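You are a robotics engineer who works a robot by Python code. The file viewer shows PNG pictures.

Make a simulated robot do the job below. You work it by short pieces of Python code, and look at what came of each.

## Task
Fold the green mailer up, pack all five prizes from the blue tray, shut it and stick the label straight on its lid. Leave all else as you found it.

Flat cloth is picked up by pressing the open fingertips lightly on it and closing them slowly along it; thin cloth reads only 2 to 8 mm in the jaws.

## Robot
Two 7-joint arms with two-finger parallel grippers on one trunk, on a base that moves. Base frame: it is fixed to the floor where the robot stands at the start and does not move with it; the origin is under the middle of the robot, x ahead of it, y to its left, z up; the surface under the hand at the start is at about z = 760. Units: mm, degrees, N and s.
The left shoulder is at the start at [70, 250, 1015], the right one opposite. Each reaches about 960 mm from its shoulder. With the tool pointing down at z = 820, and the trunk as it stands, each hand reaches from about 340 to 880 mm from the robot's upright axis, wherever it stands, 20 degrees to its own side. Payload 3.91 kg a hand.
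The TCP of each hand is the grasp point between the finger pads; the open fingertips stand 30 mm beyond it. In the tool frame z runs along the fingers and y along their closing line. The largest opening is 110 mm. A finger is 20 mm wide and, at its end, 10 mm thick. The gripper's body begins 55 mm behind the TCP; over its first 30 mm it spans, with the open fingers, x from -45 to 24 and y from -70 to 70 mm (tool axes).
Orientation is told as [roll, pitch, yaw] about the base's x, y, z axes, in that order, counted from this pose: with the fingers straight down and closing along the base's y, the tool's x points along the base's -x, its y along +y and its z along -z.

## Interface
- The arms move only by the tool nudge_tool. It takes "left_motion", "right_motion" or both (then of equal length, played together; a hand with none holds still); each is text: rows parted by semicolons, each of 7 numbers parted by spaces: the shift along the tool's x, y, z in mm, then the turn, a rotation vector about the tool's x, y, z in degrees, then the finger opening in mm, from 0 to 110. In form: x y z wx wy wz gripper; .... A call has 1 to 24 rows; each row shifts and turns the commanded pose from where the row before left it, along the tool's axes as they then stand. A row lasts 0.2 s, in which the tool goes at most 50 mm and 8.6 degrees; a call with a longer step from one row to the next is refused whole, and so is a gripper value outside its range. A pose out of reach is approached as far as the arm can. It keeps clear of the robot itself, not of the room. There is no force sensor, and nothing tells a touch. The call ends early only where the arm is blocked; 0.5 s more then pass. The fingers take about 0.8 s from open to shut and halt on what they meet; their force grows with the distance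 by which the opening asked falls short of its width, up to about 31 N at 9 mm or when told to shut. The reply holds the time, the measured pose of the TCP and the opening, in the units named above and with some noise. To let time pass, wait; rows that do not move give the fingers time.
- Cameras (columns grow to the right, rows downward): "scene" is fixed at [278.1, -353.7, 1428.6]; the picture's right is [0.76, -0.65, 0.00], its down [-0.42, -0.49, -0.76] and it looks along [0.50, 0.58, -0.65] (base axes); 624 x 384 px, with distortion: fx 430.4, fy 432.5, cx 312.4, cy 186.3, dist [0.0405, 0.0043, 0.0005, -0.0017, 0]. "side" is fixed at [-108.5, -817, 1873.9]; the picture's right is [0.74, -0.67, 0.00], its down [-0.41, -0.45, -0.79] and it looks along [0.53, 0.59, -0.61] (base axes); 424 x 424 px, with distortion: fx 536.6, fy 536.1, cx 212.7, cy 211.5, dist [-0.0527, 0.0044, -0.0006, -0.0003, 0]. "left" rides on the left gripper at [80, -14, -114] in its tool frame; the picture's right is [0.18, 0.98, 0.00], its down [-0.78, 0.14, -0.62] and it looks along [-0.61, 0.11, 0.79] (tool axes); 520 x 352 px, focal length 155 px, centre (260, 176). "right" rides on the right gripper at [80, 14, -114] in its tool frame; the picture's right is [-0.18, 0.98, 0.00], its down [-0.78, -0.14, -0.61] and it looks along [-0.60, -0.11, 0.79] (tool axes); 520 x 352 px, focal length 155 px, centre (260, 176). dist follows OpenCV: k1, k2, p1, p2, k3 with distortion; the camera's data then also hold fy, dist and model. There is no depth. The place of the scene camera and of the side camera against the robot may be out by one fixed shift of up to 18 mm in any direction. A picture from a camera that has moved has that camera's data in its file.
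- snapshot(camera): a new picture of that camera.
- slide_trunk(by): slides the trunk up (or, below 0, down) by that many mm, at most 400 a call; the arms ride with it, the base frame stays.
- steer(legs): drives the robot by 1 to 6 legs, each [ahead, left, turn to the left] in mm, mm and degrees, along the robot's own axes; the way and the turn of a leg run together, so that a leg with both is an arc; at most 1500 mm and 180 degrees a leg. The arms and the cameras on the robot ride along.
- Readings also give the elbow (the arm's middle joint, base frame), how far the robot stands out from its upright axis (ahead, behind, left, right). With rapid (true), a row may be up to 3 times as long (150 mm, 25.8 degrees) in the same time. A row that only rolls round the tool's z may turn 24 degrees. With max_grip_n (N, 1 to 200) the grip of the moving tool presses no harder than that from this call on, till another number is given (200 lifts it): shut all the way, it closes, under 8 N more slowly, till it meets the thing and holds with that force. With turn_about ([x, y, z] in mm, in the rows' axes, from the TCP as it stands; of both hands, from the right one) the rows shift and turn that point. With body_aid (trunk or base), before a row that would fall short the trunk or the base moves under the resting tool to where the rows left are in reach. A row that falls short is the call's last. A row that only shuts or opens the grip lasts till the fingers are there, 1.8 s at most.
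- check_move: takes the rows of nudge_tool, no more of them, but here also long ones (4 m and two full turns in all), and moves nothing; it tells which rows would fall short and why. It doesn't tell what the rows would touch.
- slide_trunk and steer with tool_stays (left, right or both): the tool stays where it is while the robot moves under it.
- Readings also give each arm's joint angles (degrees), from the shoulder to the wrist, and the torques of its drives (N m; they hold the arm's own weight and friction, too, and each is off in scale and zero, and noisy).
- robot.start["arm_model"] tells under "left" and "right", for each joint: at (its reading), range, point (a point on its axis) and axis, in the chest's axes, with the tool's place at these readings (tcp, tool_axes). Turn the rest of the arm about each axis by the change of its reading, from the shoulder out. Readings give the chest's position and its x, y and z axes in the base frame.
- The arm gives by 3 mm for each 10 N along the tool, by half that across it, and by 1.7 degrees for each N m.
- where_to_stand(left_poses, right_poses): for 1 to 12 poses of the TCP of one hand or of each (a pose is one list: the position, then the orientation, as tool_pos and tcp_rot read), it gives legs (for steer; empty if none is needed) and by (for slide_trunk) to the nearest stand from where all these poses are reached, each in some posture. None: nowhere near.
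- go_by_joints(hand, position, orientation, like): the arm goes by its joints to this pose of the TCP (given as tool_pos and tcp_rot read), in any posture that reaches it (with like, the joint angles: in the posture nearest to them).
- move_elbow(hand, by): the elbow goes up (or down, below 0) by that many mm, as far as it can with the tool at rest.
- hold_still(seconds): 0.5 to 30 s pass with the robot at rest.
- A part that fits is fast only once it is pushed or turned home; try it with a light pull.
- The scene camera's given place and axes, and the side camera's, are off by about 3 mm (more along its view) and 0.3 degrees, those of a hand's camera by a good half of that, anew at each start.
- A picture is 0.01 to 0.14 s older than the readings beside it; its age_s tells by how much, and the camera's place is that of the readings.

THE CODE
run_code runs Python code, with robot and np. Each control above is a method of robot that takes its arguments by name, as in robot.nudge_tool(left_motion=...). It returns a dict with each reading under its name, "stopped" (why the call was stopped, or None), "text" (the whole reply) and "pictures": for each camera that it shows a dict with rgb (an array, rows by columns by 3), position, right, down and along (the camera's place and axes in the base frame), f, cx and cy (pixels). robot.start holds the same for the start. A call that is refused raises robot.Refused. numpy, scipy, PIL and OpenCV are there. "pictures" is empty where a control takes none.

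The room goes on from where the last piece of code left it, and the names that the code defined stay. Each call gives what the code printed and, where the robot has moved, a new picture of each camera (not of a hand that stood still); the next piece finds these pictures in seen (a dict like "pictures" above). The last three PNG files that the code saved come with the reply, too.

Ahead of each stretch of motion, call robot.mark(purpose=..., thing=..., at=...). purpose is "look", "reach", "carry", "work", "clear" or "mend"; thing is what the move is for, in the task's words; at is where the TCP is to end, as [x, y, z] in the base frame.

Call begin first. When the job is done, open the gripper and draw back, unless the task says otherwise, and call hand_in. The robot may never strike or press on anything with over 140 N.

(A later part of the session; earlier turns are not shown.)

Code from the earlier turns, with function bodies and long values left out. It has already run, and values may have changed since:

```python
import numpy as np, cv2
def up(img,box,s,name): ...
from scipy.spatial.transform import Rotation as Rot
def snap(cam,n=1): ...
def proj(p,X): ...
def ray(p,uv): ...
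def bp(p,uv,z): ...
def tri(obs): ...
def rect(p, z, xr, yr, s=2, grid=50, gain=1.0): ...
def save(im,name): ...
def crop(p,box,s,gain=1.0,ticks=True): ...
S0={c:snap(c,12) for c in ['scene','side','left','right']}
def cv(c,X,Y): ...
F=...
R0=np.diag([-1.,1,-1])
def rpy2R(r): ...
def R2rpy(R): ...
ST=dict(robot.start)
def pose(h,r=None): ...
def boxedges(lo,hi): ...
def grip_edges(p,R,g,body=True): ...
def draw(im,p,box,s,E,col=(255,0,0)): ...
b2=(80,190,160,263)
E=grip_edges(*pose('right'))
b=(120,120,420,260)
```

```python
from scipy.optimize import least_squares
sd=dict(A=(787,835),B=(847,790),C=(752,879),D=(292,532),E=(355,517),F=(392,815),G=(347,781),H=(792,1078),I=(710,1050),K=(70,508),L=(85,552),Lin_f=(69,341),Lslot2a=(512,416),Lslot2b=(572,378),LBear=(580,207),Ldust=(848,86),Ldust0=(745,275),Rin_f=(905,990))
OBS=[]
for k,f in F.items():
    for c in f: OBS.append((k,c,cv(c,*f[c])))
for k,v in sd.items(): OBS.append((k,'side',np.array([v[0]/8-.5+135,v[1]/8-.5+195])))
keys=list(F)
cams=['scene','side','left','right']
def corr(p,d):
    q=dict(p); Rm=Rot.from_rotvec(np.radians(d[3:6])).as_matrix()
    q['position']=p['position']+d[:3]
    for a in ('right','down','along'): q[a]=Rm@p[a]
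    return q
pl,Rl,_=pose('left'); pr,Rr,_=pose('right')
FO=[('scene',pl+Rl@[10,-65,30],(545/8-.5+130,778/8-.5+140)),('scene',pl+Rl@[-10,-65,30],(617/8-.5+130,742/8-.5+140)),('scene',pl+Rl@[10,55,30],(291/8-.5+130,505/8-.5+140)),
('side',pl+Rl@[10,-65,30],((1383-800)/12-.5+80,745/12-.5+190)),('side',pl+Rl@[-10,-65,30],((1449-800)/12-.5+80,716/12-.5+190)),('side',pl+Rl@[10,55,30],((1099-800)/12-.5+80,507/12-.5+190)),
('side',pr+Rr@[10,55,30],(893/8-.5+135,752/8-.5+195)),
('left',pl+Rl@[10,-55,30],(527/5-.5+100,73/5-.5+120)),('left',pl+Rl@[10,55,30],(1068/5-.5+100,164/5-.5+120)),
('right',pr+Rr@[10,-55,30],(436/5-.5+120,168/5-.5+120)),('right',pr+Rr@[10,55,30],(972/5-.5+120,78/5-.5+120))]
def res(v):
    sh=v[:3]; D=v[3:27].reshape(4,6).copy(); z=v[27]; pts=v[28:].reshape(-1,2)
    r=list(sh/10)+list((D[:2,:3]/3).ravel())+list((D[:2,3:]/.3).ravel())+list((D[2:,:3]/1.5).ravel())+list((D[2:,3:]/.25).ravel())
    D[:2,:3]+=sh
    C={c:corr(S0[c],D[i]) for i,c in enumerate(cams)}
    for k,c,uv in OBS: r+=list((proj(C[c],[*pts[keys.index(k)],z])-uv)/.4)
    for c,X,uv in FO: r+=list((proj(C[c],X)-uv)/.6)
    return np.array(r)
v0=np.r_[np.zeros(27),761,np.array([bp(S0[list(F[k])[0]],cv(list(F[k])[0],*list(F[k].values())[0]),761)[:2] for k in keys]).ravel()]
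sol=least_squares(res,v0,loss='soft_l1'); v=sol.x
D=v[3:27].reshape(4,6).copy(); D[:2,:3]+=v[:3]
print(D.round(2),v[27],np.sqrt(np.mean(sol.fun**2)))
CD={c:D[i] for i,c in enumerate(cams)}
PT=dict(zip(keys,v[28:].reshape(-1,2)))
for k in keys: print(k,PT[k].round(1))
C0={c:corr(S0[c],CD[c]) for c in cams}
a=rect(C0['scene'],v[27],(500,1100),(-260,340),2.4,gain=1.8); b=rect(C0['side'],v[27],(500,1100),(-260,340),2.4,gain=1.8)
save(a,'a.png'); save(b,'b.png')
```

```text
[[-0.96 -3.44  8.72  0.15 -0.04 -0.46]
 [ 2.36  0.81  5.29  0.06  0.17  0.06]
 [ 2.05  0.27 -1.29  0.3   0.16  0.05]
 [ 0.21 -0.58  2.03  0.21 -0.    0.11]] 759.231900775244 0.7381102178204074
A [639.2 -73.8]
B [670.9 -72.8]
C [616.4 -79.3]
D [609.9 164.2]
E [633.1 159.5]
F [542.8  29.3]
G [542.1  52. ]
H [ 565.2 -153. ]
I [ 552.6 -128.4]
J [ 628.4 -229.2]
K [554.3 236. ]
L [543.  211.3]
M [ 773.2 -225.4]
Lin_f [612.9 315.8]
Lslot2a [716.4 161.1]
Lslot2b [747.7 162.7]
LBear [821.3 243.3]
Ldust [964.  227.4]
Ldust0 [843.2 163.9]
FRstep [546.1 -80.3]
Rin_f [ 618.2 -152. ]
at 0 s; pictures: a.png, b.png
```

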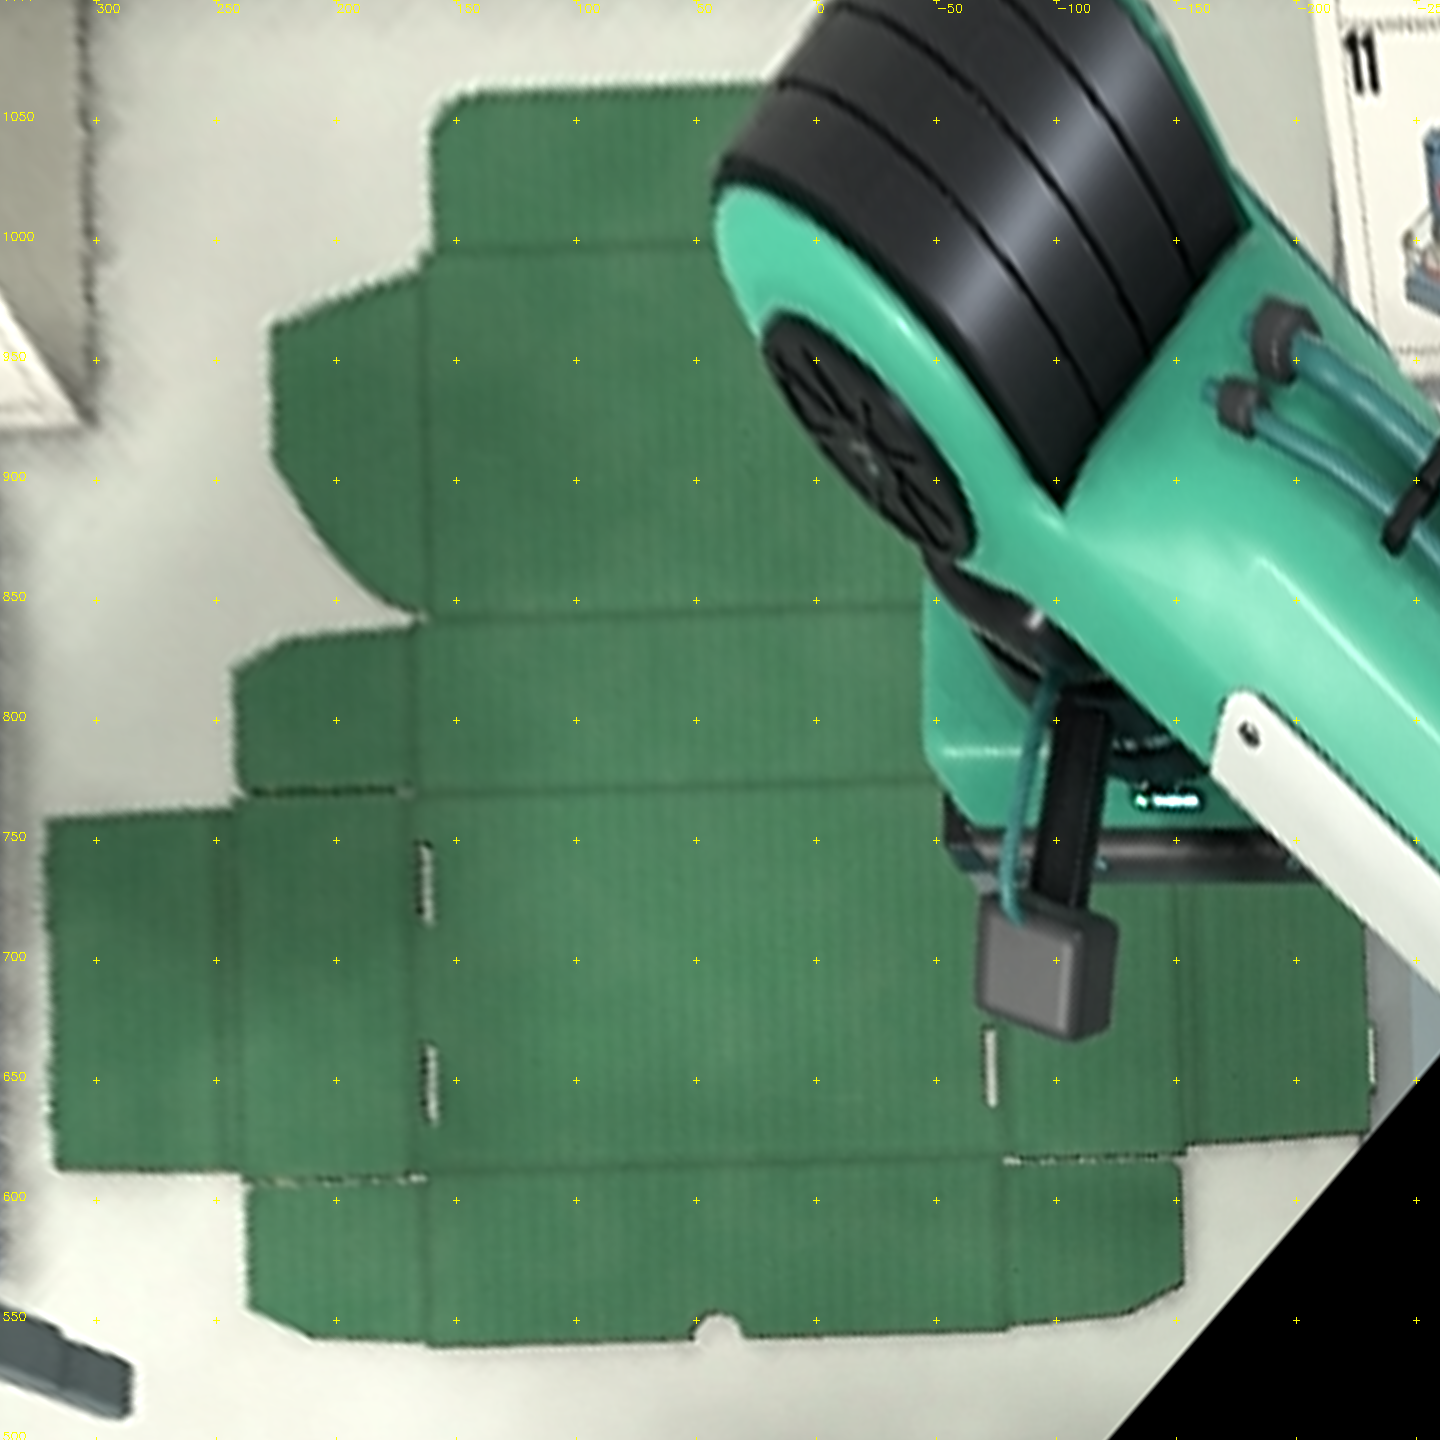

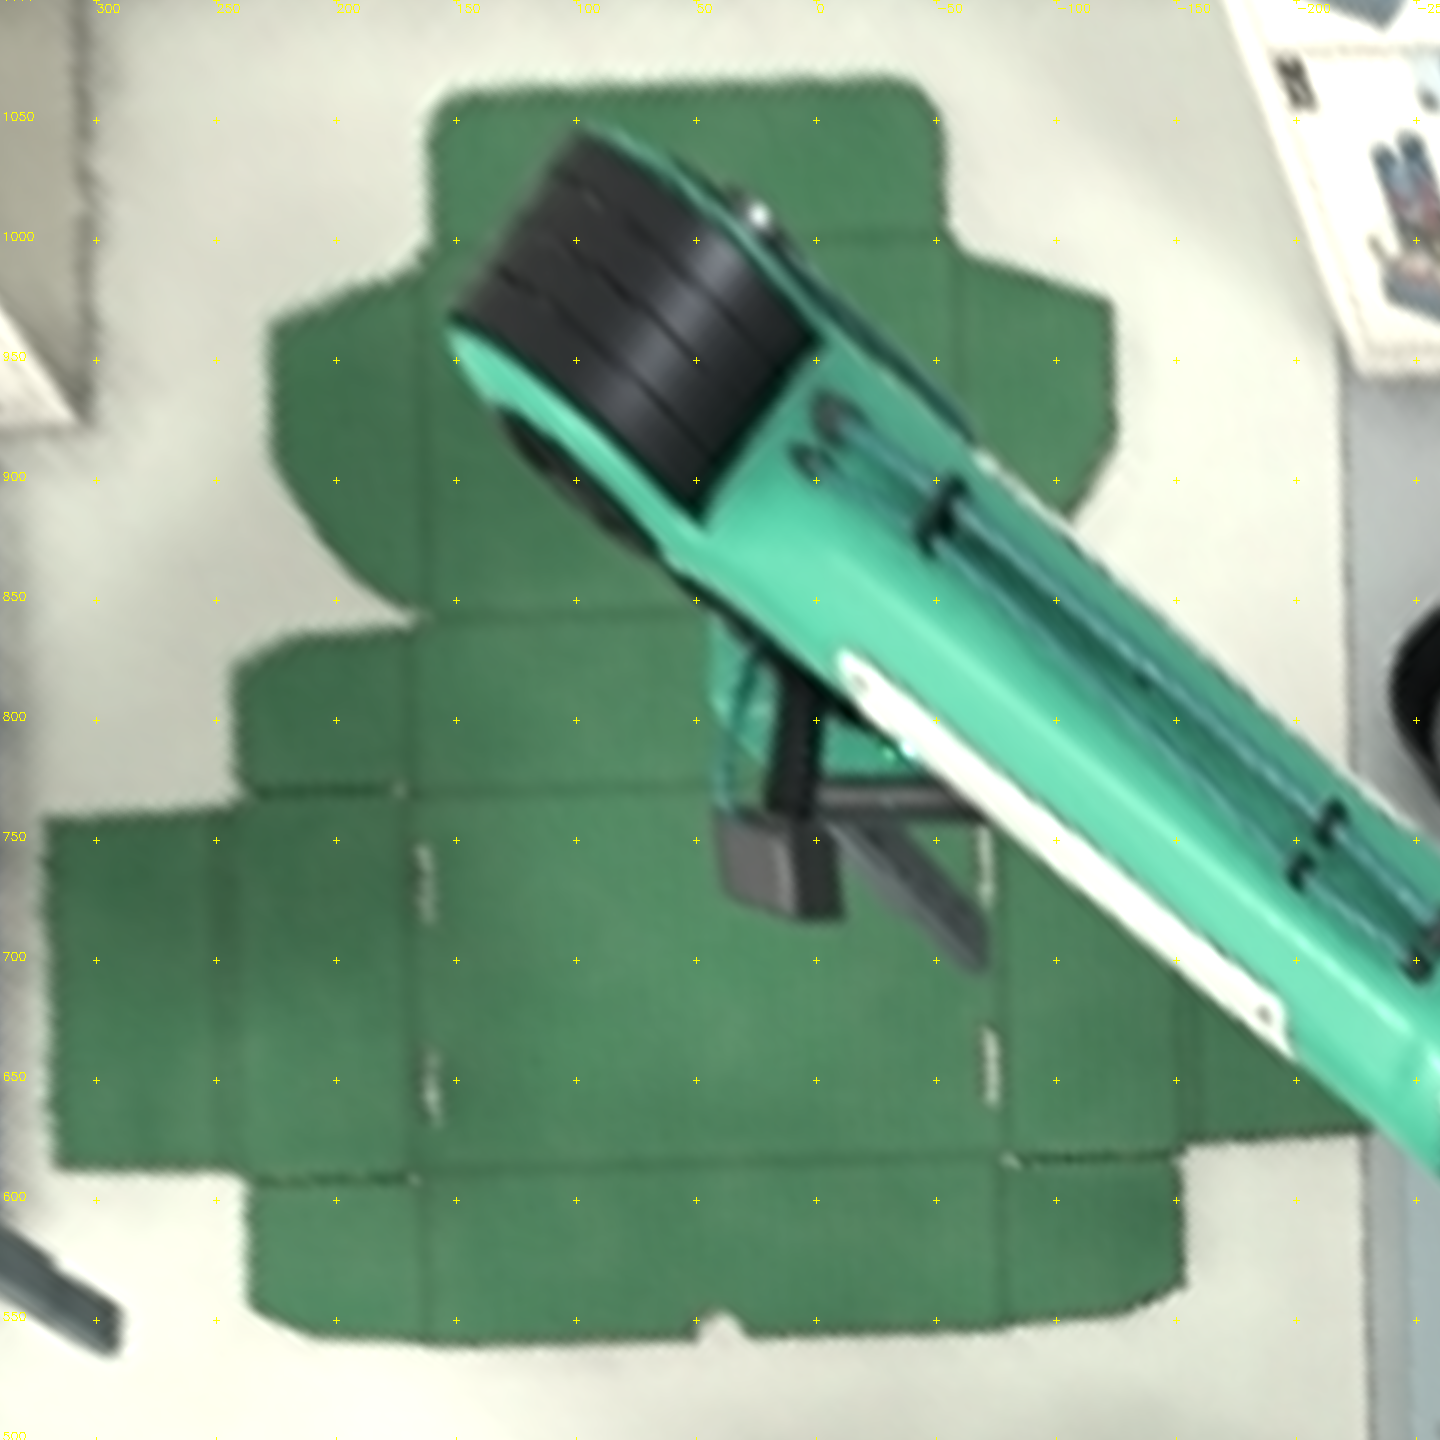

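```python
AM=robot.start['arm_model']
def fk(h,q,allpts=False):
    m=AM[h]; R=np.eye(3); t=np.zeros(3); pts=[];axs=[]
    for i in range(7):
        a=np.array(m['axis'][i]); a=a/np.linalg.norm(a); p=np.array(m['point'][i])
        pts.append(R@p+t); axs.append(R@a)
        Ri=Rot.from_rotvec(a*np.radians(q[i]-m['at'][i])).as_matrix()
        t=R@(p-Ri@p)+t; R=R@Ri
    P=R@np.array(m['tcp'])+t; RT=R@np.array(m['tool_axes']).T
    return (P,RT,np.array(pts),np.array(axs)) if allpts else (P,RT)
def ik(h,P,R,chest,q0=None,tries=4):
    rg=np.array(AM[h]['range']); P=np.array(P,float)-chest; best=None
    rng=np.random.default_rng(0)
    for k in range(tries):
        q=np.array(q0 if q0 is not None else AM[h]['at'],float) if k==0 else rng.uniform(rg[:,0]*.8,rg[:,1]*.8)
        for it in range(80):
            p,Rt,pts,ax=fk(h,q,True)
            e=np.r_[(P-p)/200,Rot.from_matrix(R@Rt.T).as_rotvec()]
            J=np.vstack([np.cross(ax,p-pts).T/200,ax.T])
            mid=rg.mean(1);hw=(rg[:,1]-rg[:,0])/2; g=-((q-mid)/hw)**7
            Jp=J.T@np.linalg.inv(J@J.T+1e-3*np.eye(6))
            dq=Jp@e+(np.eye(7)-Jp@J)@g*(0.15 if it<65 else 0)
            dq*=min(1,0.3/max(1e-9,np.abs(dq).max()))
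            q=np.clip(q+np.degrees(dq),rg[:,0],rg[:,1])
        err=np.linalg.norm(e)*200; mg=np.min(np.minimum(q-rg[:,0],rg[:,1]-q))
        if best is None or (err<2 and best[1]>=2) or (err<best[1] and best[1]>=2): best=(q,err,mg)
        if best[1]<2: break
    return best
tests=[('hold','left',(700,110,790),(0,0,-90)),('hold0','left',(700,110,790),(0,0,0)),('front','right',(575,0,790),(0,0,90)),('front-','right',(575,0,790),(0,0,-90)),('tuck','right',(1020,-10,790),(0,0,90)),
('lidup','right',(770,-10,1010),(0,-30,90)),('sideL','left',(690,280,790),(0,0,0)),('sideR','right',(690,-190,790),(0,0,0)),('rollL','left',(690,150,900),(0,0,0)),('yellow','left',(840,430,795),(0,0,45)),('label','left',(680,660,850),(0,-90,0))]
for bx,dz in ((150,0),(150,120),(220,60),(220,150),(280,150)):
    ch=np.array([3.9+bx,1.6,1018.9+dz]); print(bx,dz)
    for n,h,P,r in tests:
        q,e,m=ik(h,P,rpy2R(r),ch,tries=1); print('   ',n,q.round(0),round(e,1),round(m))
```

```text
150 0
    hold [ 90.  33. -95. 105.  89. -85. -18.] 0.0 30
    hold0 [ 90.  33. -95. 105.  89. -85.  72.] 0.0 30
    front [ 93.  20. -98. 117.  89. -82.   7.] 0.0 27
    front- [  57.   14.  -63.  118.   67. -115.  172.] 31.9 0
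    tuck [ 87. -16. -78.   2.  75. -86. -72.] 65.7 0
    lidup [ 94.  25. -71.  86. 106. -84. -26.] 0.0 31
    sideL [ 85.  56. -89. 111.  86. -88.  55.] 0.0 27
    sideR [ 89.  45. -94. 110.  88. -86.  65.] 0.0 29
    rollL [105.  39. -98. 108. 102. -88.  68.] 0.0 27
    yellow [ 84.  50. -84.  72.  86. -90.  67.] 0.0 25
    label [ 142.  118. -144.  102.   -7.    5.   75.] 0.0 3
150 120
    hold [ 73.  32. -91. 100.  74. -83. -20.] 0.0 32
    hold0 [ 72.  32. -91. 100.  74. -83.  69.] 0.0 32
    front [ 75.  20. -99. 113.  72. -82.   5.] 0.0 31
    front- [  43.   16.  -66.  113.   49. -111.  169.] 0.0 3
    tuck [ 77. -16. -79.   2.  74. -78. -72.] 81.7 0
    lidup [ 80.  27. -71.  91.  96. -78. -28.] 0.0 37
    sideL [ 64.  53. -81. 106.  72. -83.  53.] 0.0 32
    sideR [ 70.  43. -88. 106.  73. -83.  63.] 0.0 32
    rollL [ 88.  39. -94. 108.  87. -85.  70.] 0.0 30
    yellow [ 67.  47. -73.  68.  76. -84.  64.] 0.0 31
    label [  54.   90. -100.   91.  -88.  -47.  172.] 19.4 0
220 60
    hold [ 81.  36. -95. 116.  79. -84.  -9.] 0.0 28
    hold0 [ 81.  36. -95. 116.  79. -84.  81.] 0.0 28
    front [  84.   18. -102.  125.   78.  -82.   19.] 0.0 19
    front- [  43.   13.  -65.  126.   54. -115.  172.] 48.3 0
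    tuck [ 82. -17. -78.   2.  75. -83. -71.] 3.1 0
    lidup [ 86.  30. -70. 103. 100. -79. -17.] 0.0 36
    sideL [ 70.  61. -83. 121.  77. -87.  60.] 0.0 23
    sideR [ 78.  49. -92. 121.  78. -85.  73.] 0.0 23
    rollL [ 97.  43. -96. 121.  94. -86.  78.] 0.0 23
    yellow [ 72.  59. -77.  87.  81. -87.  73.] 0.0 28
    label [ 136.  130. -141.  104.  -11.   12.   71.] 0.0 6
220 150
    hold [ 68.  35. -93. 111.  67. -82. -12.] 0.0 33
    hold0 [ 67.  35. -91. 111.  67. -83.  77.] 0.0 32
    front [  70.   19. -103.  120.   64.  -84.   15.] 0.0 24
    front- [  31.   15.  -65.  120.   39. -115.  170.] 1.9 0
    tuck [ 75. -17. -80.   2.  74. -76. -71.] 23.8 0
    lidup [ 76.  31. -71. 105.  91. -76. -19.] 0.0 39
    sideL [ 55.  58. -78. 116.  66. -82.  58.] 0.0 28
    sideR [ 63.  47. -88. 116.  66. -82.  70.] 0.0 28
    rollL [ 83.  42. -94. 120.  81. -85.  78.] 0.0 24
    yellow [ 59.  55. -71.  82.  74. -81.  70.] 0.0 34
    label [ 150.  141. -147.   94.  -33.   22.   79.] 6.8 0
280 150
    hold [ 66.  37. -95. 120.  64. -83.  -4.] 0.0 24
    hold0 [ 65.  37. -94. 120.  64. -84.  85.] 0.0 24
    front [  69.   16. -106.  127.   61.  -85.   25.] 0.0 17
    front- [  26.   14.  -69.  127.   34. -115.  172.] 19.8 0
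    tuck [ 72.   1. -85.  41.  75. -80. -49.] 0.0 24
    lidup [ 75.  34. -71. 116.  89. -75. -11.] 0.0 28
    sideL [ 50.  63. -77. 126.  62. -82.  63.] 0.0 18
    sideR [ 61.  50. -89. 125.  62. -83.  77.] 0.0 19
    rollL [ 82.  44. -95. 130.  79. -85.  86.] 0.0 14
    yellow [ 54.  63. -69.  95.  73. -80.  75.] 0.0 35
    label [ 138.  141. -144.   98.  -13.   24.   63.] 0.0 3
at 0 s; pictures: none, as the robot has not moved
```

```python
for uv in ((181,67),(164,57)): print('foot',bp(C0['left'],uv,0).round(0))
print('left foot',bp(C0['scene'],(176,319),0).round(0))
ps=[robot.snapshot(camera='left')['pictures']['left'] for i in range(6)]
print(np.array([np.r_[p['position'],p['along']] for p in ps]))
# ---- box model (u forward, v left), origin floor centre
BOX=dict(x=692.7,y=44.5,z=760.5,yaw=1.5)
ANG={k:0. for k in 'F B lid tuck eFL eFR eBL eBR oL oR rL rR iL iR dL dR'.split()}
def Tm(R=np.eye(3),t=(0,0,0)):
    T=np.eye(4);T[:3,:3]=R;T[:3,3]=t;return T
def hinge(pt,ax,deg):
    R=Rot.from_rotvec(np.array(ax,float)*np.radians(deg)).as_matrix(); pt=np.array(pt,float); return Tm(R,pt-R@pt)
def BT(B=None):
    B=B or BOX
    return Tm(Rot.from_euler('xyz',[B.get('roll',0),B.get('pitch',0),B['yaw']],degrees=True).as_matrix(),(B['x'],B['y'],B['z']))
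def frames(A=None,B=None):
    A=A or ANG; T0=BT(B); T={'floor':T0}
    T['F']=T0@hinge((-80,0,0),(0,1,0),A['F']); T['B']=T0@hinge((80,0,0),(0,-1,0),A['B'])
    T['lid']=T['B']@hinge((152,0,0),(0,-1,0),A['lid']); T['tuck']=T['lid']@hinge((306.5,0,0),(0,-1,0),A['tuck'])
    for n,s in (('L',1),('R',-1)):
        T['eF'+n]=T['F']@hinge((0,s*121,0),(s,0,0),A['eF'+n]); T['eB'+n]=T['B']@hinge((0,s*121,0),(s,0,0),A['eB'+n])
        T['o'+n]=T0@hinge((0,s*123,0),(s,0,0),A['o'+n]); T['r'+n]=T['o'+n]@hinge((0,s*195.5,0),(s,0,0),A['r'+n]); T['i'+n]=T['r'+n]@hinge((0,s*202.5,0),(s,0,0),A['i'+n])
        T['d'+n]=T['lid']@hinge((0,s*113,0),(s,0,0),A['d'+n])
    return T
POLY={'floor':[(-80,-123),(80,-123),(80,123),(-80,123)],'F':[(-80,-121),(-80,121),(-151,121),(-151,10),(-144,7),(-141,0),(-144,-7),(-151,-10),(-151,-121)],'B':[(80,-121),(152,-121),(152,121),(80,121)],
'lid':[(152,-113),(306.5,-113),(306.5,113),(152,113)],'tuck':[(306.5,-107),(355,-107),(366,-102),(371,-91),(371,91),(366,102),(355,107),(306.5,107)]}
for n,s in (('L',1),('R',-1)):
    m=lambda L:[(a,s*b) for a,b in L]
    POLY['eF'+n]=m([(-82,121),(-82,195),(-134,195),(-146,170),(-149,121)]); POLY['eB'+n]=m([(82,121),(82,195),(134,195),(146,170),(149,121)])
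    POLY['o'+n]=m([(-79.5,123),(79.5,123),(79.5,195.5),(-79.5,195.5)]); POLY['r'+n]=m([(-76,195.5),(76,195.5),(76,202.5),(-76,202.5)]); POLY['i'+n]=m([(-76,202.5),(76,202.5),(73,274),(-73,274)])
    POLY['d'+n]=m([(154,113),(160,127),(172,142),(196,162),(222,176),(276,176),(298,113)])
def pw(T,uv): return (T@np.array([uv[0],uv[1],uv[2] if len(uv)>2 else 0,1.]))[:3]
def box_edges(A=None,B=None,only=None):
    T=frames(A,B); E=[]
    for k,P_ in POLY.items():
        if only and k not in only: continue
        W=[pw(T[k],q) for q in P_]; E+=[(W[i],W[(i+1)%len(W)]) for i in range(len(W))]
    return E
def W(u,v,z=0): return pw(BT(),(u,v,z))
b=(215,150,475,384); save(draw(crop(C0['scene'],b,6,1.7),C0['scene'],b,6,box_edges()),'a.png')
```

```text
foot [ 522. -176.    0.]
foot [ 494. -257.    0.]
left foot [501. 685.   0.]
[[ 3.9920e+02  2.2740e+02  1.0193e+03  6.0410e-01  1.0940e-01 -7.8940e-01]
 [ 3.9920e+02  2.2740e+02  1.0193e+03  6.0410e-01  1.0940e-01 -7.8940e-01]
 [ 3.9920e+02  2.2740e+02  1.0193e+03  6.0410e-01  1.0940e-01 -7.8940e-01]
 [ 3.9920e+02  2.2740e+02  1.0193e+03  6.0410e-01  1.0940e-01 -7.8940e-01]
 [ 3.9920e+02  2.2740e+02  1.0193e+03  6.0410e-01  1.0940e-01 -7.8940e-01]
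 [ 3.9920e+02  2.2740e+02  1.0193e+03  6.0410e-01  1.0940e-01 -7.8940e-01]]
at 0 s; pictures: a.png
```

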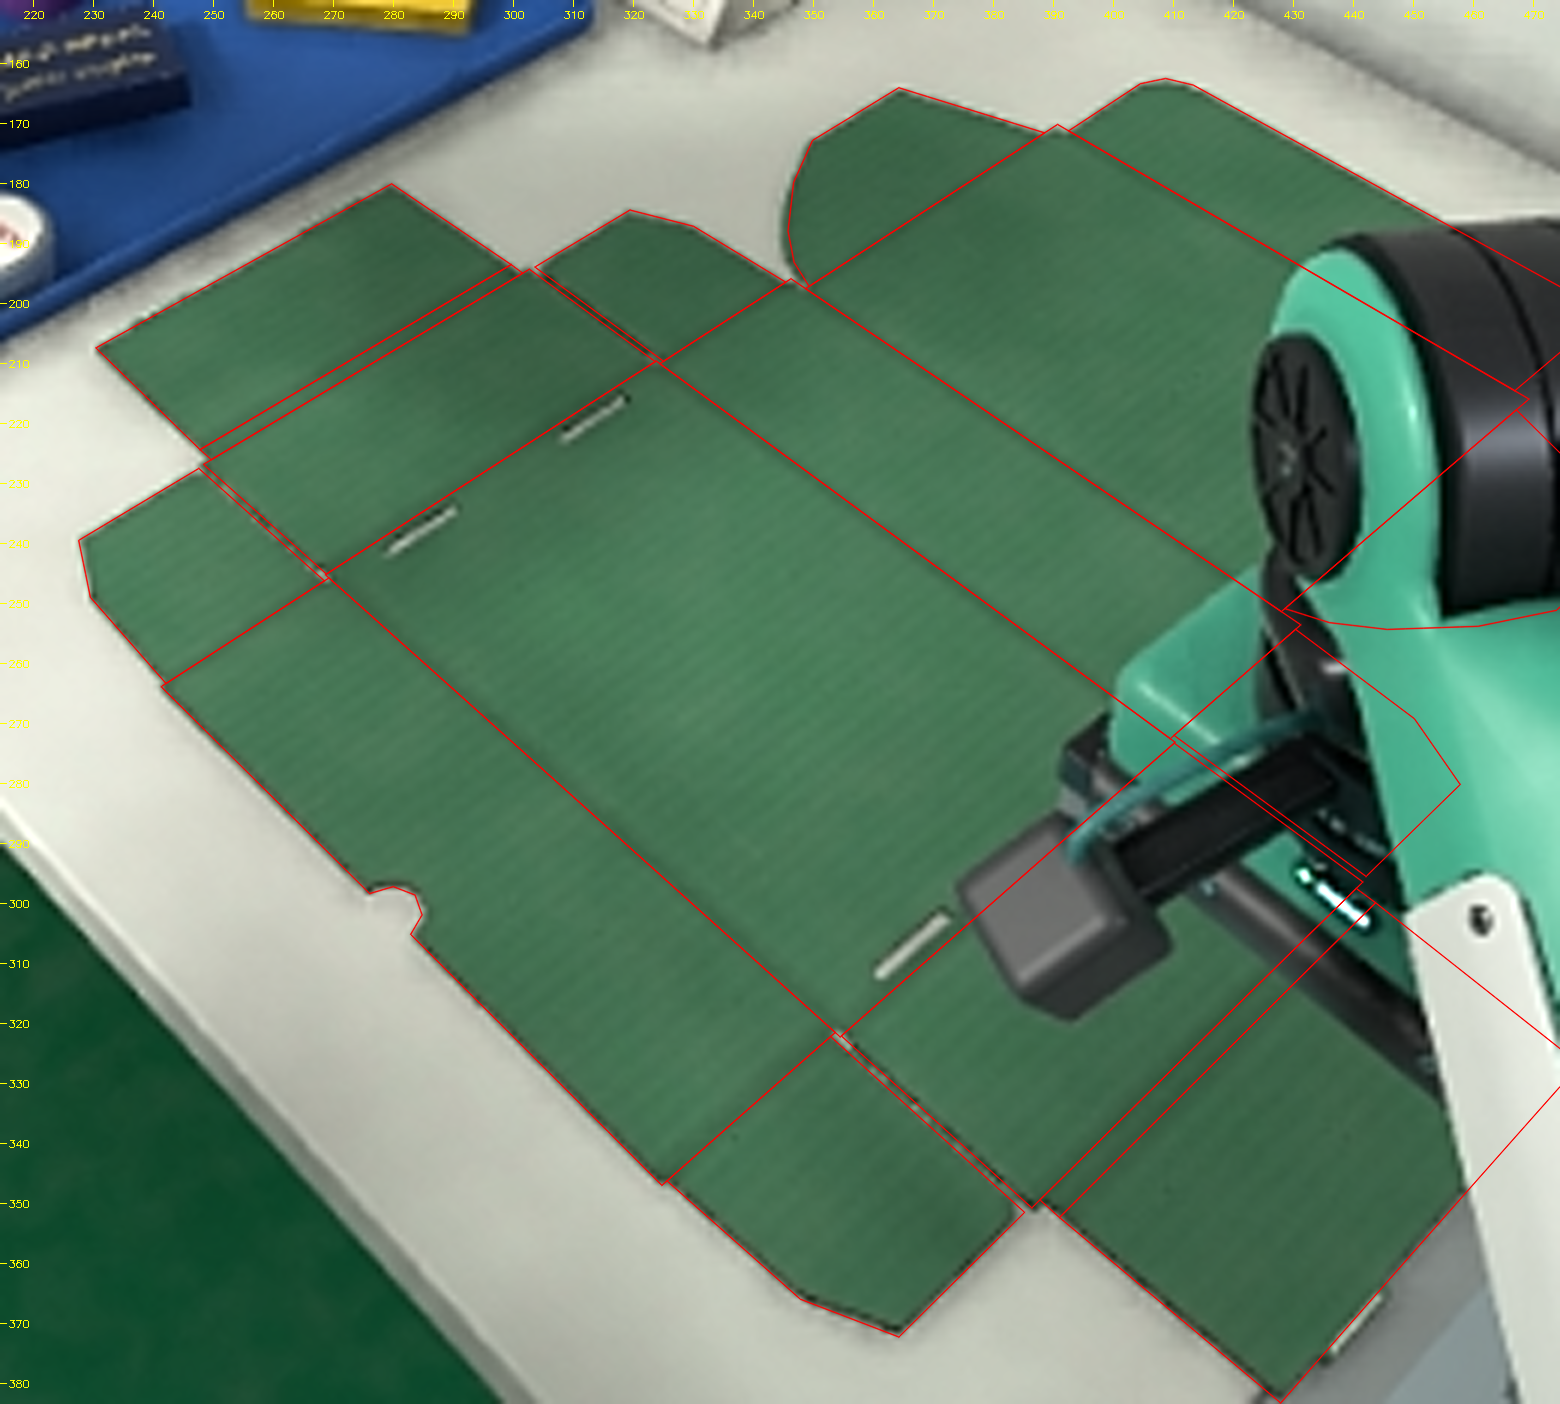

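```python
def upd(r,show=True):
    global ST
    ST=r
    if show:
        print('t',r['t'],'stopped',r['stopped'])
        for h in ('left','right'):
            s=' %s %s %s g%s q%s'%(h[0],r[h+'_tool_pos'],r[h+'_tcp_rot'],r[h+'_finger_gap'],np.round(r[h+'_joint angles']).astype(int).tolist())
            if 'CMD' in globals() and h in CMD:
                s+=' err %s %s'%((np.array(r[h+'_tool_pos'])-CMD[h][0]).round(1),np.degrees(Rot.from_matrix(rpy2R(r[h+'_tcp_rot'])@CMD[h][1].T).as_rotvec()).round(1))
            print(s)
    return r
robot.mark(purpose='reach',thing='green mailer',at=[710,282,985])
r=upd(robot.slide_trunk(by=80))
r=upd(robot.steer(legs=[[230,40,0]]))
print(r['text'])
```

```text
t 1.5 stopped None
 l [480.4, 243.6, 984.0] [-0.1, 0.3, -0.1] g109.9 q[71, 50, -53, 121, 90, -115, 68]
 r [590.7, -235.4, 1030.5] [-0.1, 0.2, 0.0] g109.8 q[82, 41, -61, 99, 88, -115, 56]
t 3.8 stopped None
 l [704.9, 281.1, 984.3] [-0.1, 0.3, -0.1] g109.9 q[71, 50, -53, 121, 90, -115, 68]
 r [814.3, -196.5, 1031.5] [-0.2, 0.2, 0.0] g109.8 q[82, 41, -61, 99, 88, -115, 56]
t: 3.8
left_tool_pos: [704.9, 281.1, 984.3]
left_tcp_rot: [-0.1, 0.3, -0.1]
left_finger_gap: 109.9
left_joint angles: [70.6, 49.7, -53.2, 121.3, 90.2, -114.9, 67.6]
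left_joint torques: [20.67, 2.66, 8.49, 0.3, 0.2, 0.2, 0.21]
left_elbow: [553.2, 583.0, 1015.2]
right_tool_pos: [814.3, -196.5, 1031.5]
right_tcp_rot: [-0.2, 0.2, 0.0]
right_finger_gap: 109.8
right_joint angles: [82.5, 41.4, -60.6, 99.2, 87.9, -115.0, 55.9]
right_joint torques: [22.67, 1.45, 8.72, 1.76, 0.15, 0.0, 0.04]
right_elbow: [602.9, -464.2, 1063.9]
trunk travel left (down, up): [-529.0, 411.0]
robot x, y, heading: [223.1, 39.0, 0.2]
stands out: [647.0, 290.0, 627.0, 586.0]
chest position: [228.7, 38.1, 1098.3]
chest axes: [[1.0, -0.0001, -0.0045], [0.0001, 1.0, -0.0002], [0.0045, 0.0002, 1.0]]
at 4 s; pictures: scene, right, left, side
```

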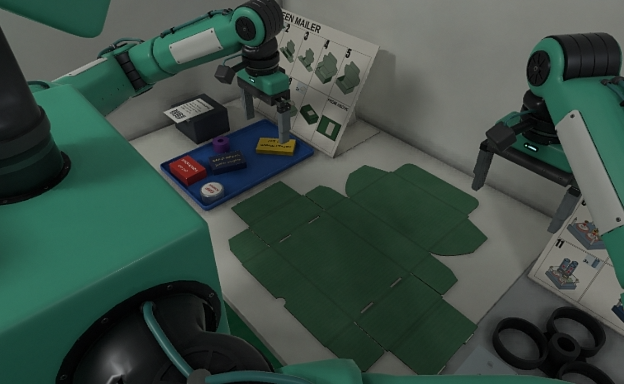

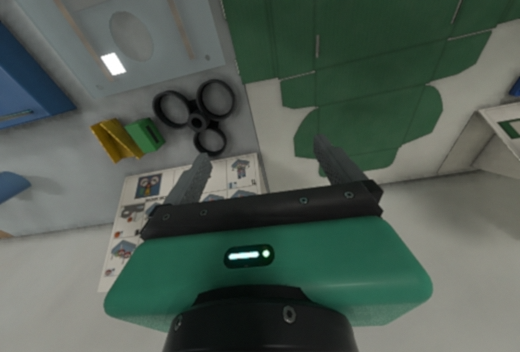

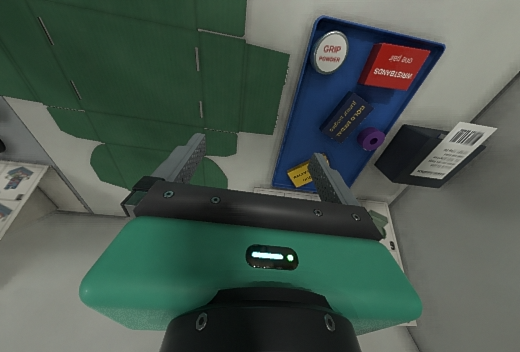

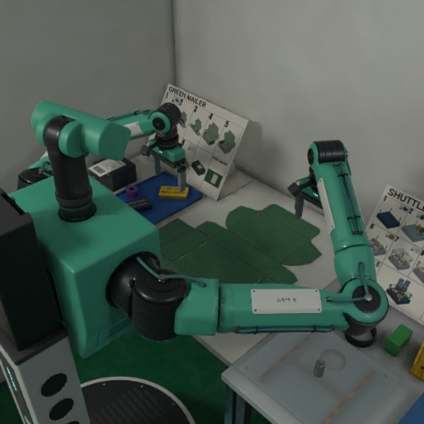

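```python
def look(cam,n=6):
    p=snap(cam,n)
    if cam in ('scene','side'): return corr(p,CD[cam])
    # hand camera: carry the correction in the camera's own axes
    p0=S0[cam]; A0=np.array([p0['right'],p0['down'],p0['along']]).T; A1=np.array([p['right'],p['down'],p['along']]).T
    M=A1@A0.T
    return corr(p,np.r_[M@CD[cam][:3],M@CD[cam][3:]])
S1={c:look(c,10) for c in cams}
save(crop(S1['left'],(265,5,510,205),6,1.6),'a.png')
save(crop(S1['scene'],(150,85,325,220),8,1.9),'b.png')
b=(0,0,330,230); b2=(200,0,520,190)
i1=draw(crop(S1['left'],b,4,1.5),S1['left'],b,4,box_edges()); i2=draw(crop(S1['right'],b2,4,1.4),S1['right'],b2,4,box_edges())
save(np.vstack([i1[:,:1280],i2]),'c.png')
```

```text
at 4 s; pictures: a.png, b.png, c.png
```

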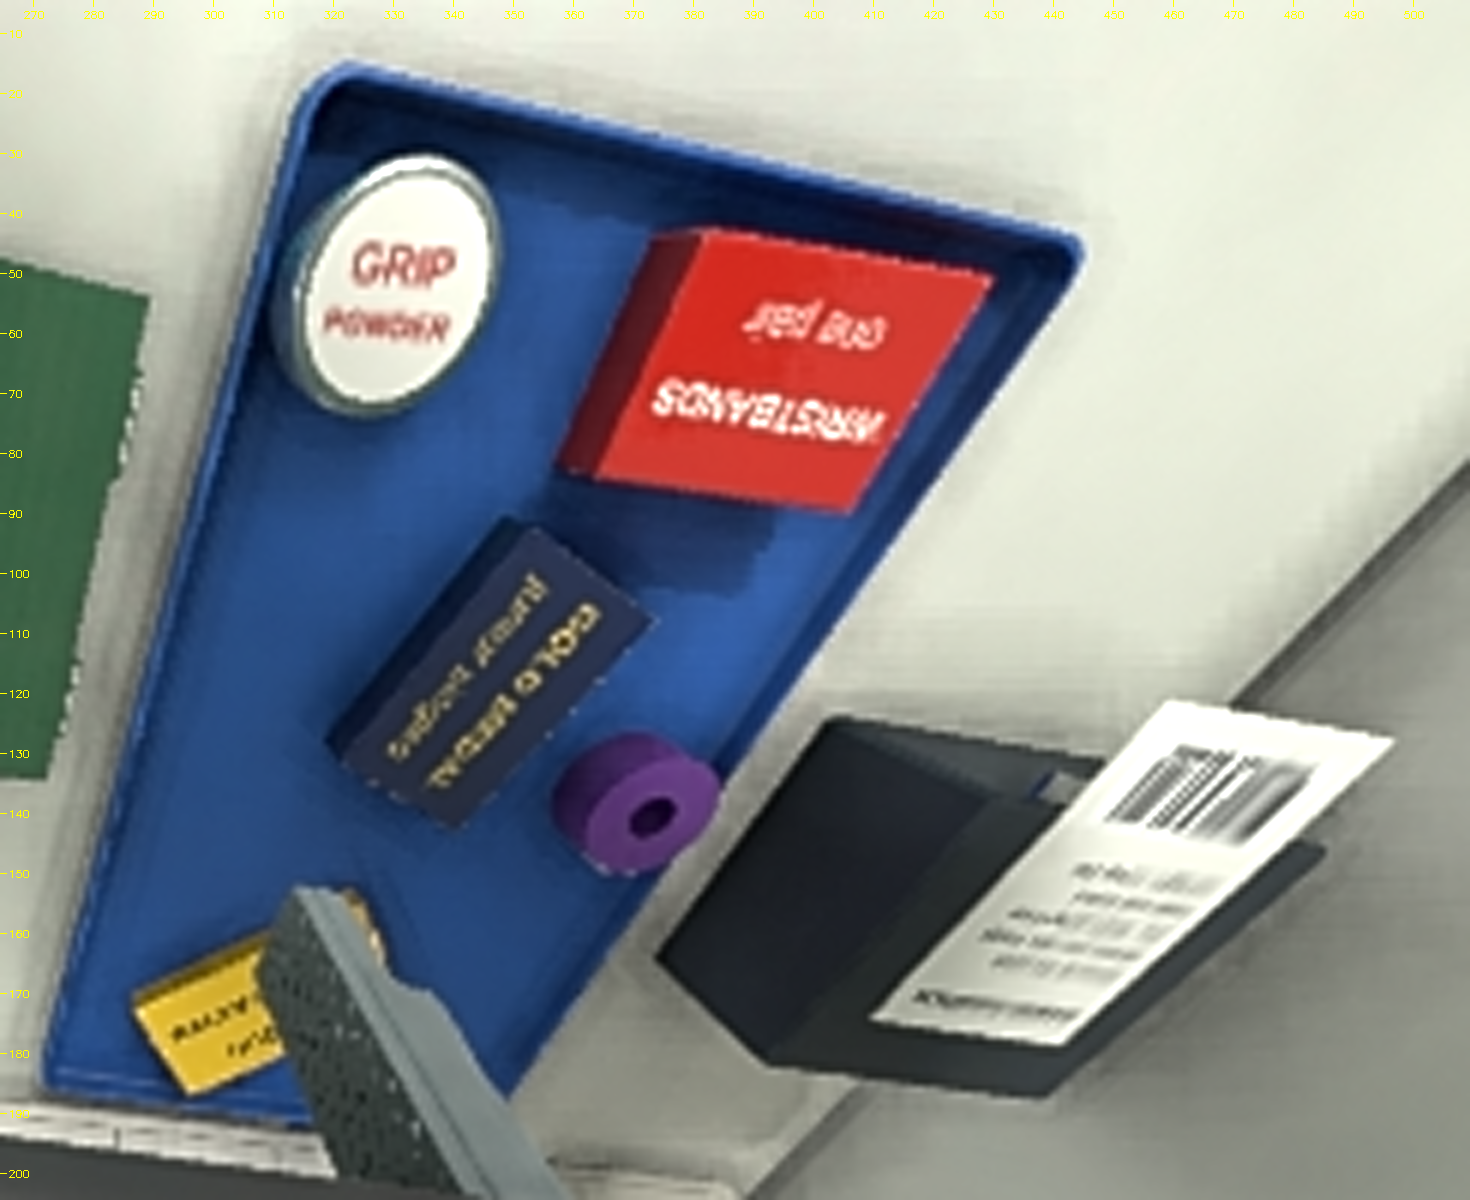

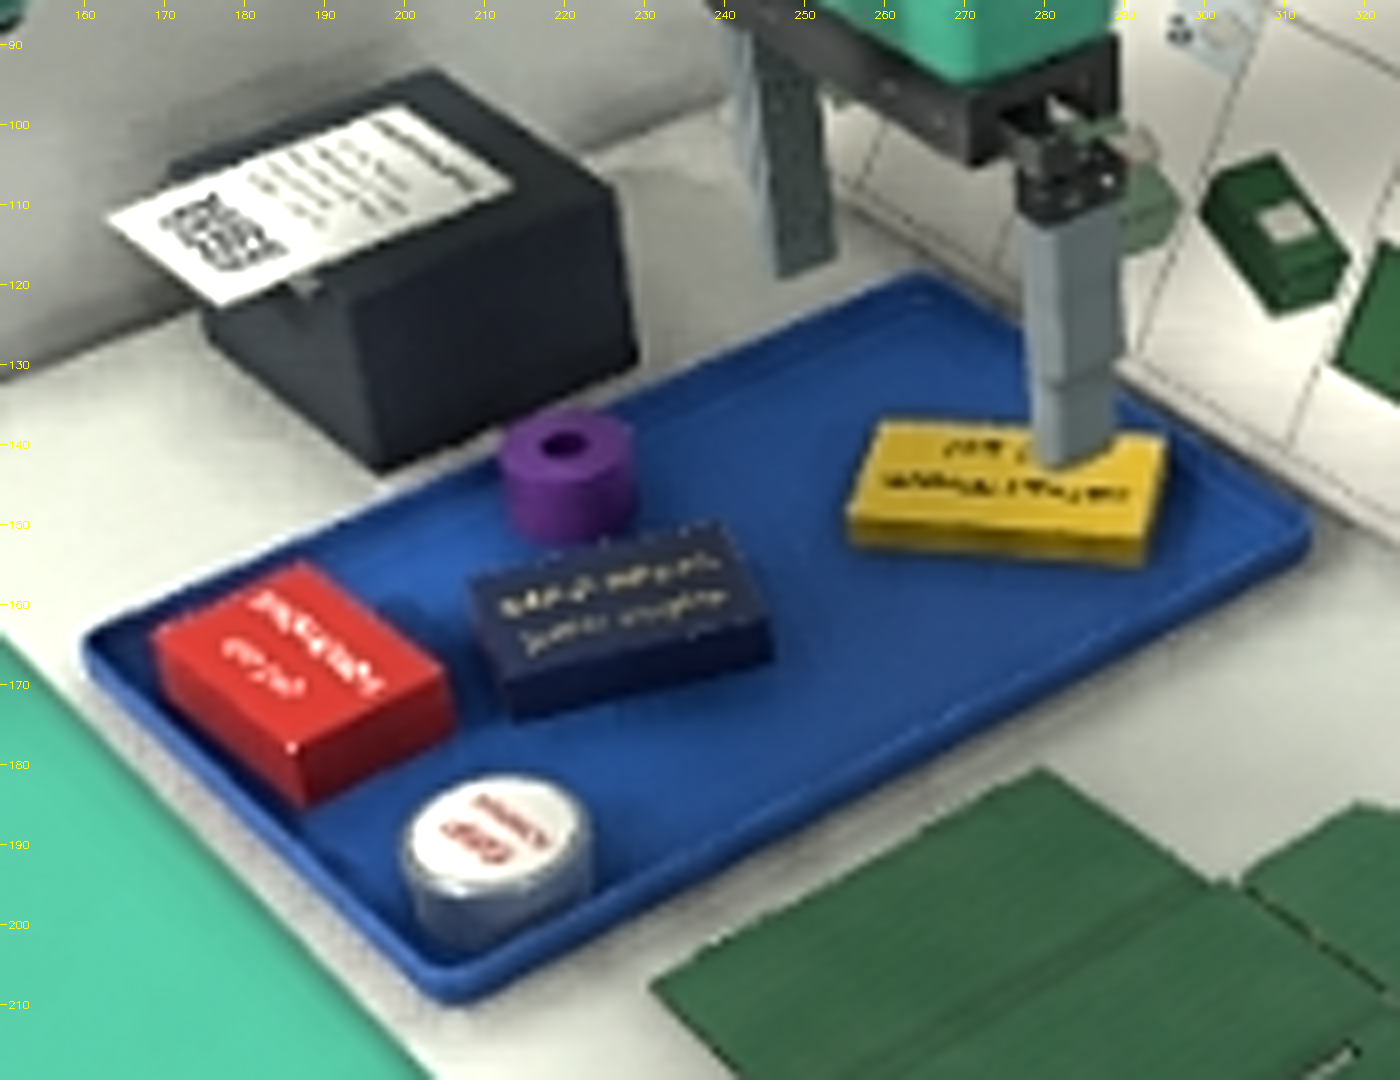

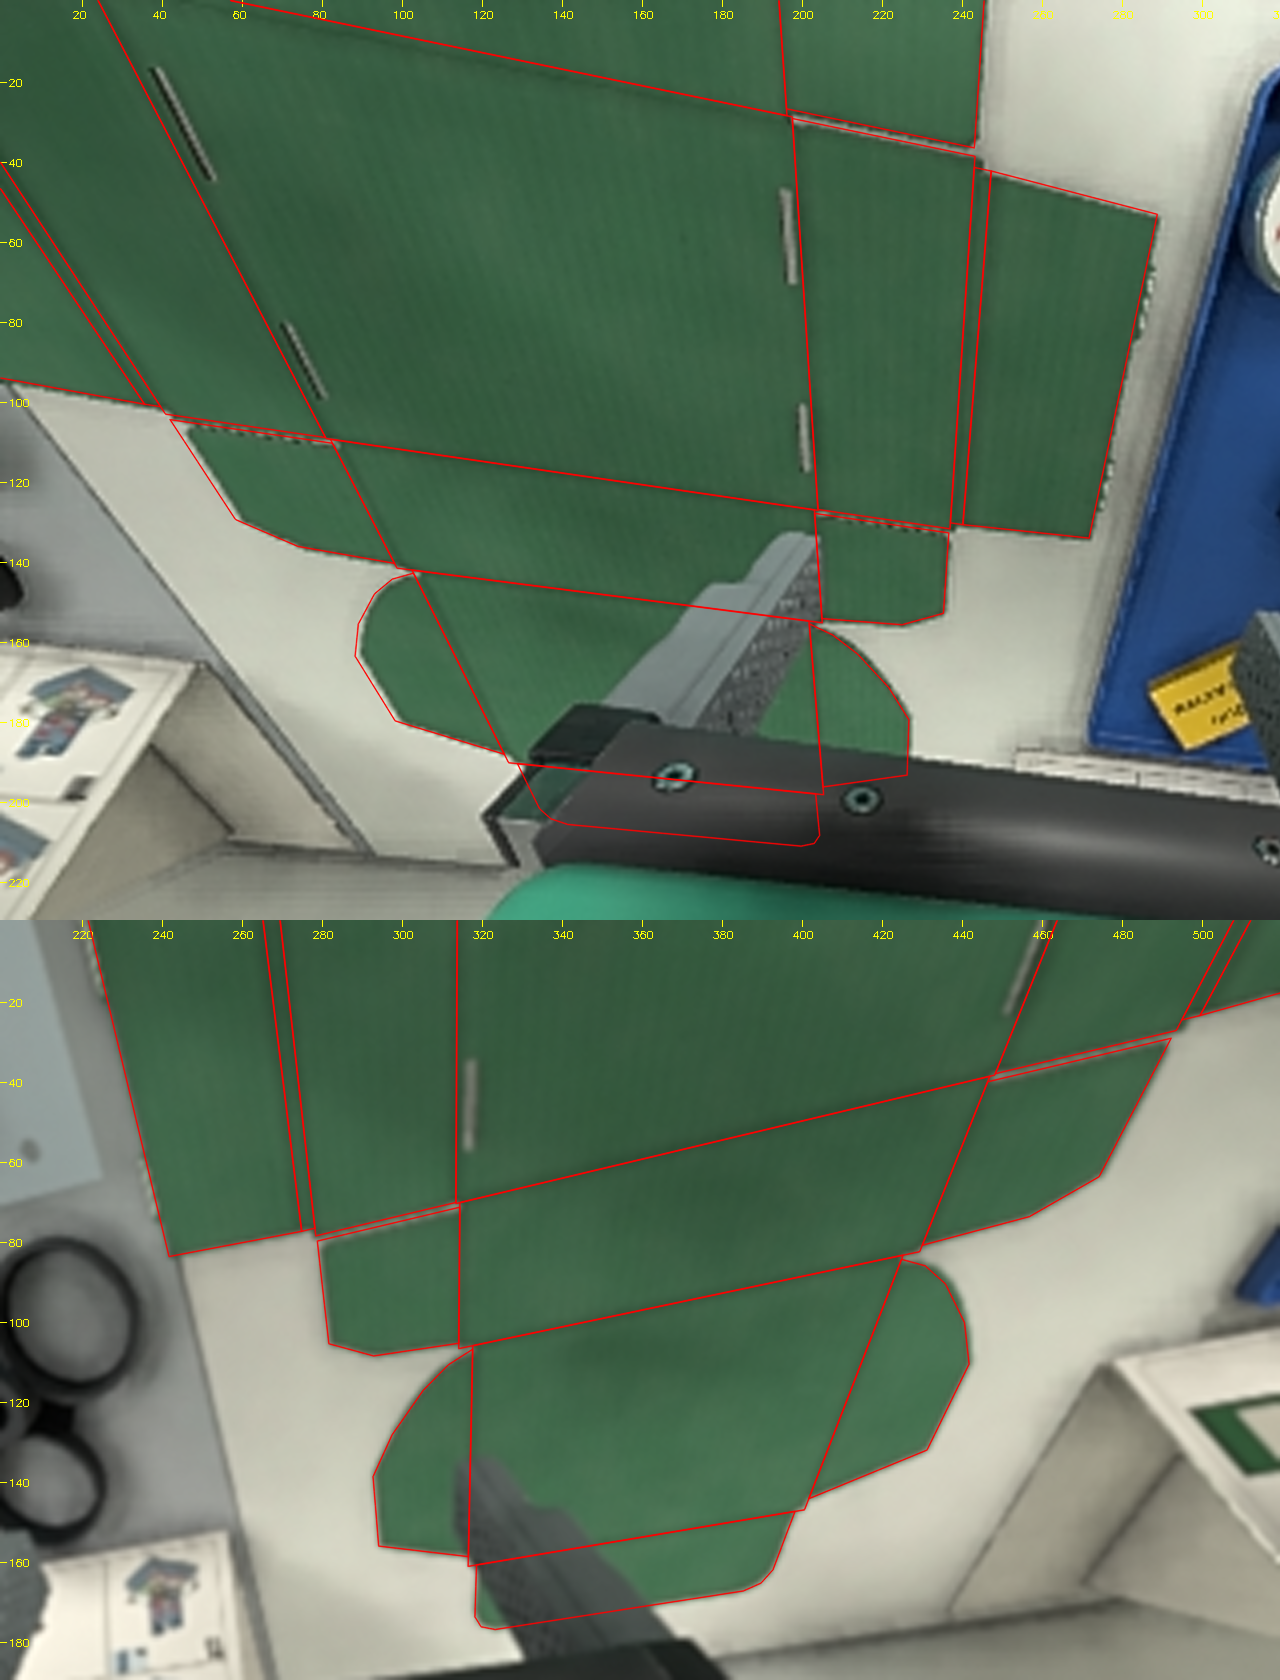

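```python
from scipy.spatial.transform import Slerp
CMD={h:list(pose(h)) for h in ('left','right')}
for h in CMD: CMD[h][2]=110.
def RB(yaw=0,roll=0,pitch=0):
    # tool turned by yaw about z, then tilted about box u (roll) and box v (pitch)
    return Rot.from_euler('z',BOX['yaw'],degrees=True).as_matrix()@Rot.from_euler('xy',[roll,pitch],degrees=True).as_matrix()@Rot.from_euler('z',yaw,degrees=True).as_matrix()@R0
def at(X,R,off,g):
    return [np.array(X,float)-R@np.array(off,float),R,g]
def seg(a,b,n,ease=False):
    out=[]; sl=Slerp([0,1],Rot.from_matrix([a[1],b[1]]))
    for i in range(1,n+1):
        t=i/n
        if ease: t=0.5*t+0.5*(0.5-0.5*np.cos(np.pi*t))
        out.append([a[0]+(b[0]-a[0])*t,sl(t).as_matrix(),a[2]+(b[2]-a[2])*t])
    return out
def angd(A,B): return np.degrees(np.linalg.norm(Rot.from_matrix(A.T@B).as_rotvec()))
def path(start,wps,v=40,w=8.0):
    # wps: [P,R,g] or [P,R,g,step_mm]
    out=[];a=start
    for b in wps:
        vv=b[3] if len(b)>3 else v
        b=[np.array(b[0],float),b[1],b[2]]
        n=max(1,int(np.ceil(max(np.linalg.norm(b[0]-a[0])/vv,angd(a[1],b[1])/w)-1e-6)))
        out+=seg(a,b,n);a=b
    return out
def spline(start,wps,n=None,v=40,w=8.0):
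    # smooth path through way points
    from scipy.interpolate import PchipInterpolator as PC
    L=[start]+[[np.array(b[0],float),b[1],b[2]] for b in wps]
    d=[max(np.linalg.norm(b[0]-a[0])/v,angd(a[1],b[1])/w,0.3) for a,b in zip(L,L[1:])]
    s=np.r_[0,np.cumsum(d)]; f=PC(s,np.array([np.r_[l[0],l[2]] for l in L])); sl=Slerp(s,Rot.from_matrix([l[1] for l in L]))
    m=n or int(np.ceil(s[-1]))
    while True:
        ts=np.linspace(0,s[-1],m+1)[1:]; out=[[f(t)[:3],sl(min(t,s[-1])).as_matrix(),float(f(t)[3])] for t in ts]
        Q=[start]+out
        if all(np.linalg.norm(b[0]-a[0])<49 and angd(a[1],b[1])<8.5 for a,b in zip(Q,Q[1:])): return out
        m+=1
def rows(start,pts):
    s=[];a=start
    for b in pts:
        d=a[1].T@(b[0]-a[0]); w=np.degrees(Rot.from_matrix(a[1].T@b[1]).as_rotvec())
        s.append(' '.join('%.3f'%x for x in [*d,*w,min(110,max(0,b[2]))])); a=b
    return '; '.join(s)
def pad(pts,n,start): return pts+[(pts[-1] if pts else start)]*(n-len(pts))
def go(L=None,R=None,check=False,show=True,**kw):
    PP={h:p for h,p in (('left',L),('right',R)) if p}
    n=max(len(p) for p in PP.values()); PP={h:pad(p,n,CMD[h]) for h,p in PP.items()}
    if check:
        idx=list(range(n)) if n<=24 else list(np.round(np.linspace(0,n-1,24)).astype(int))
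        r=robot.check_move(**{h+'_motion':rows(CMD[h],[p[i] for i in idx]) for h,p in PP.items()}); print(n,'rows:',r['text']); return r
    k=int(np.ceil(n/24)); m=int(np.ceil(n/k))
    for i in range(0,n,m):
        r=robot.nudge_tool(**{h+'_motion':rows(CMD[h],p[i:i+m]) for h,p in PP.items()},**kw)
        for h,p in PP.items(): CMD[h]=list(p[i:i+m][-1][:3])
        last=(i+m>=n) or r['stopped']
        upd(r,show and last)
        if r['stopped']: print(r['text'][:400]); break
    return r
ZT=760.0
Lp=spline(CMD['left'],[[W(15,75,0)+[0,0,110],RB(0),104],[np.r_[W(15,55)[:2],800],RB(0),100]],n=14)
Rf=RB(90,0,-3)
print(Rf.round(2))
tgt=at(np.r_[W(-157,-85)[:2],ZT+8],Rf,(0,36,30),72)
Rp=spline(CMD['right'],[[tgt[0]+[15,-25,70],RB(80,0,-2),80],tgt],n=14)
go(Lp,Rp,check=True); print(tgt[0])
```

```text
[[ 0.03 -1.    0.05]
 [-1.   -0.03  0.  ]
 [-0.   -0.05 -1.  ]]
14 rows: every row is in reach
[572.34764378 -43.68067472 799.84298047]
at 4 s; pictures: scene, side
```

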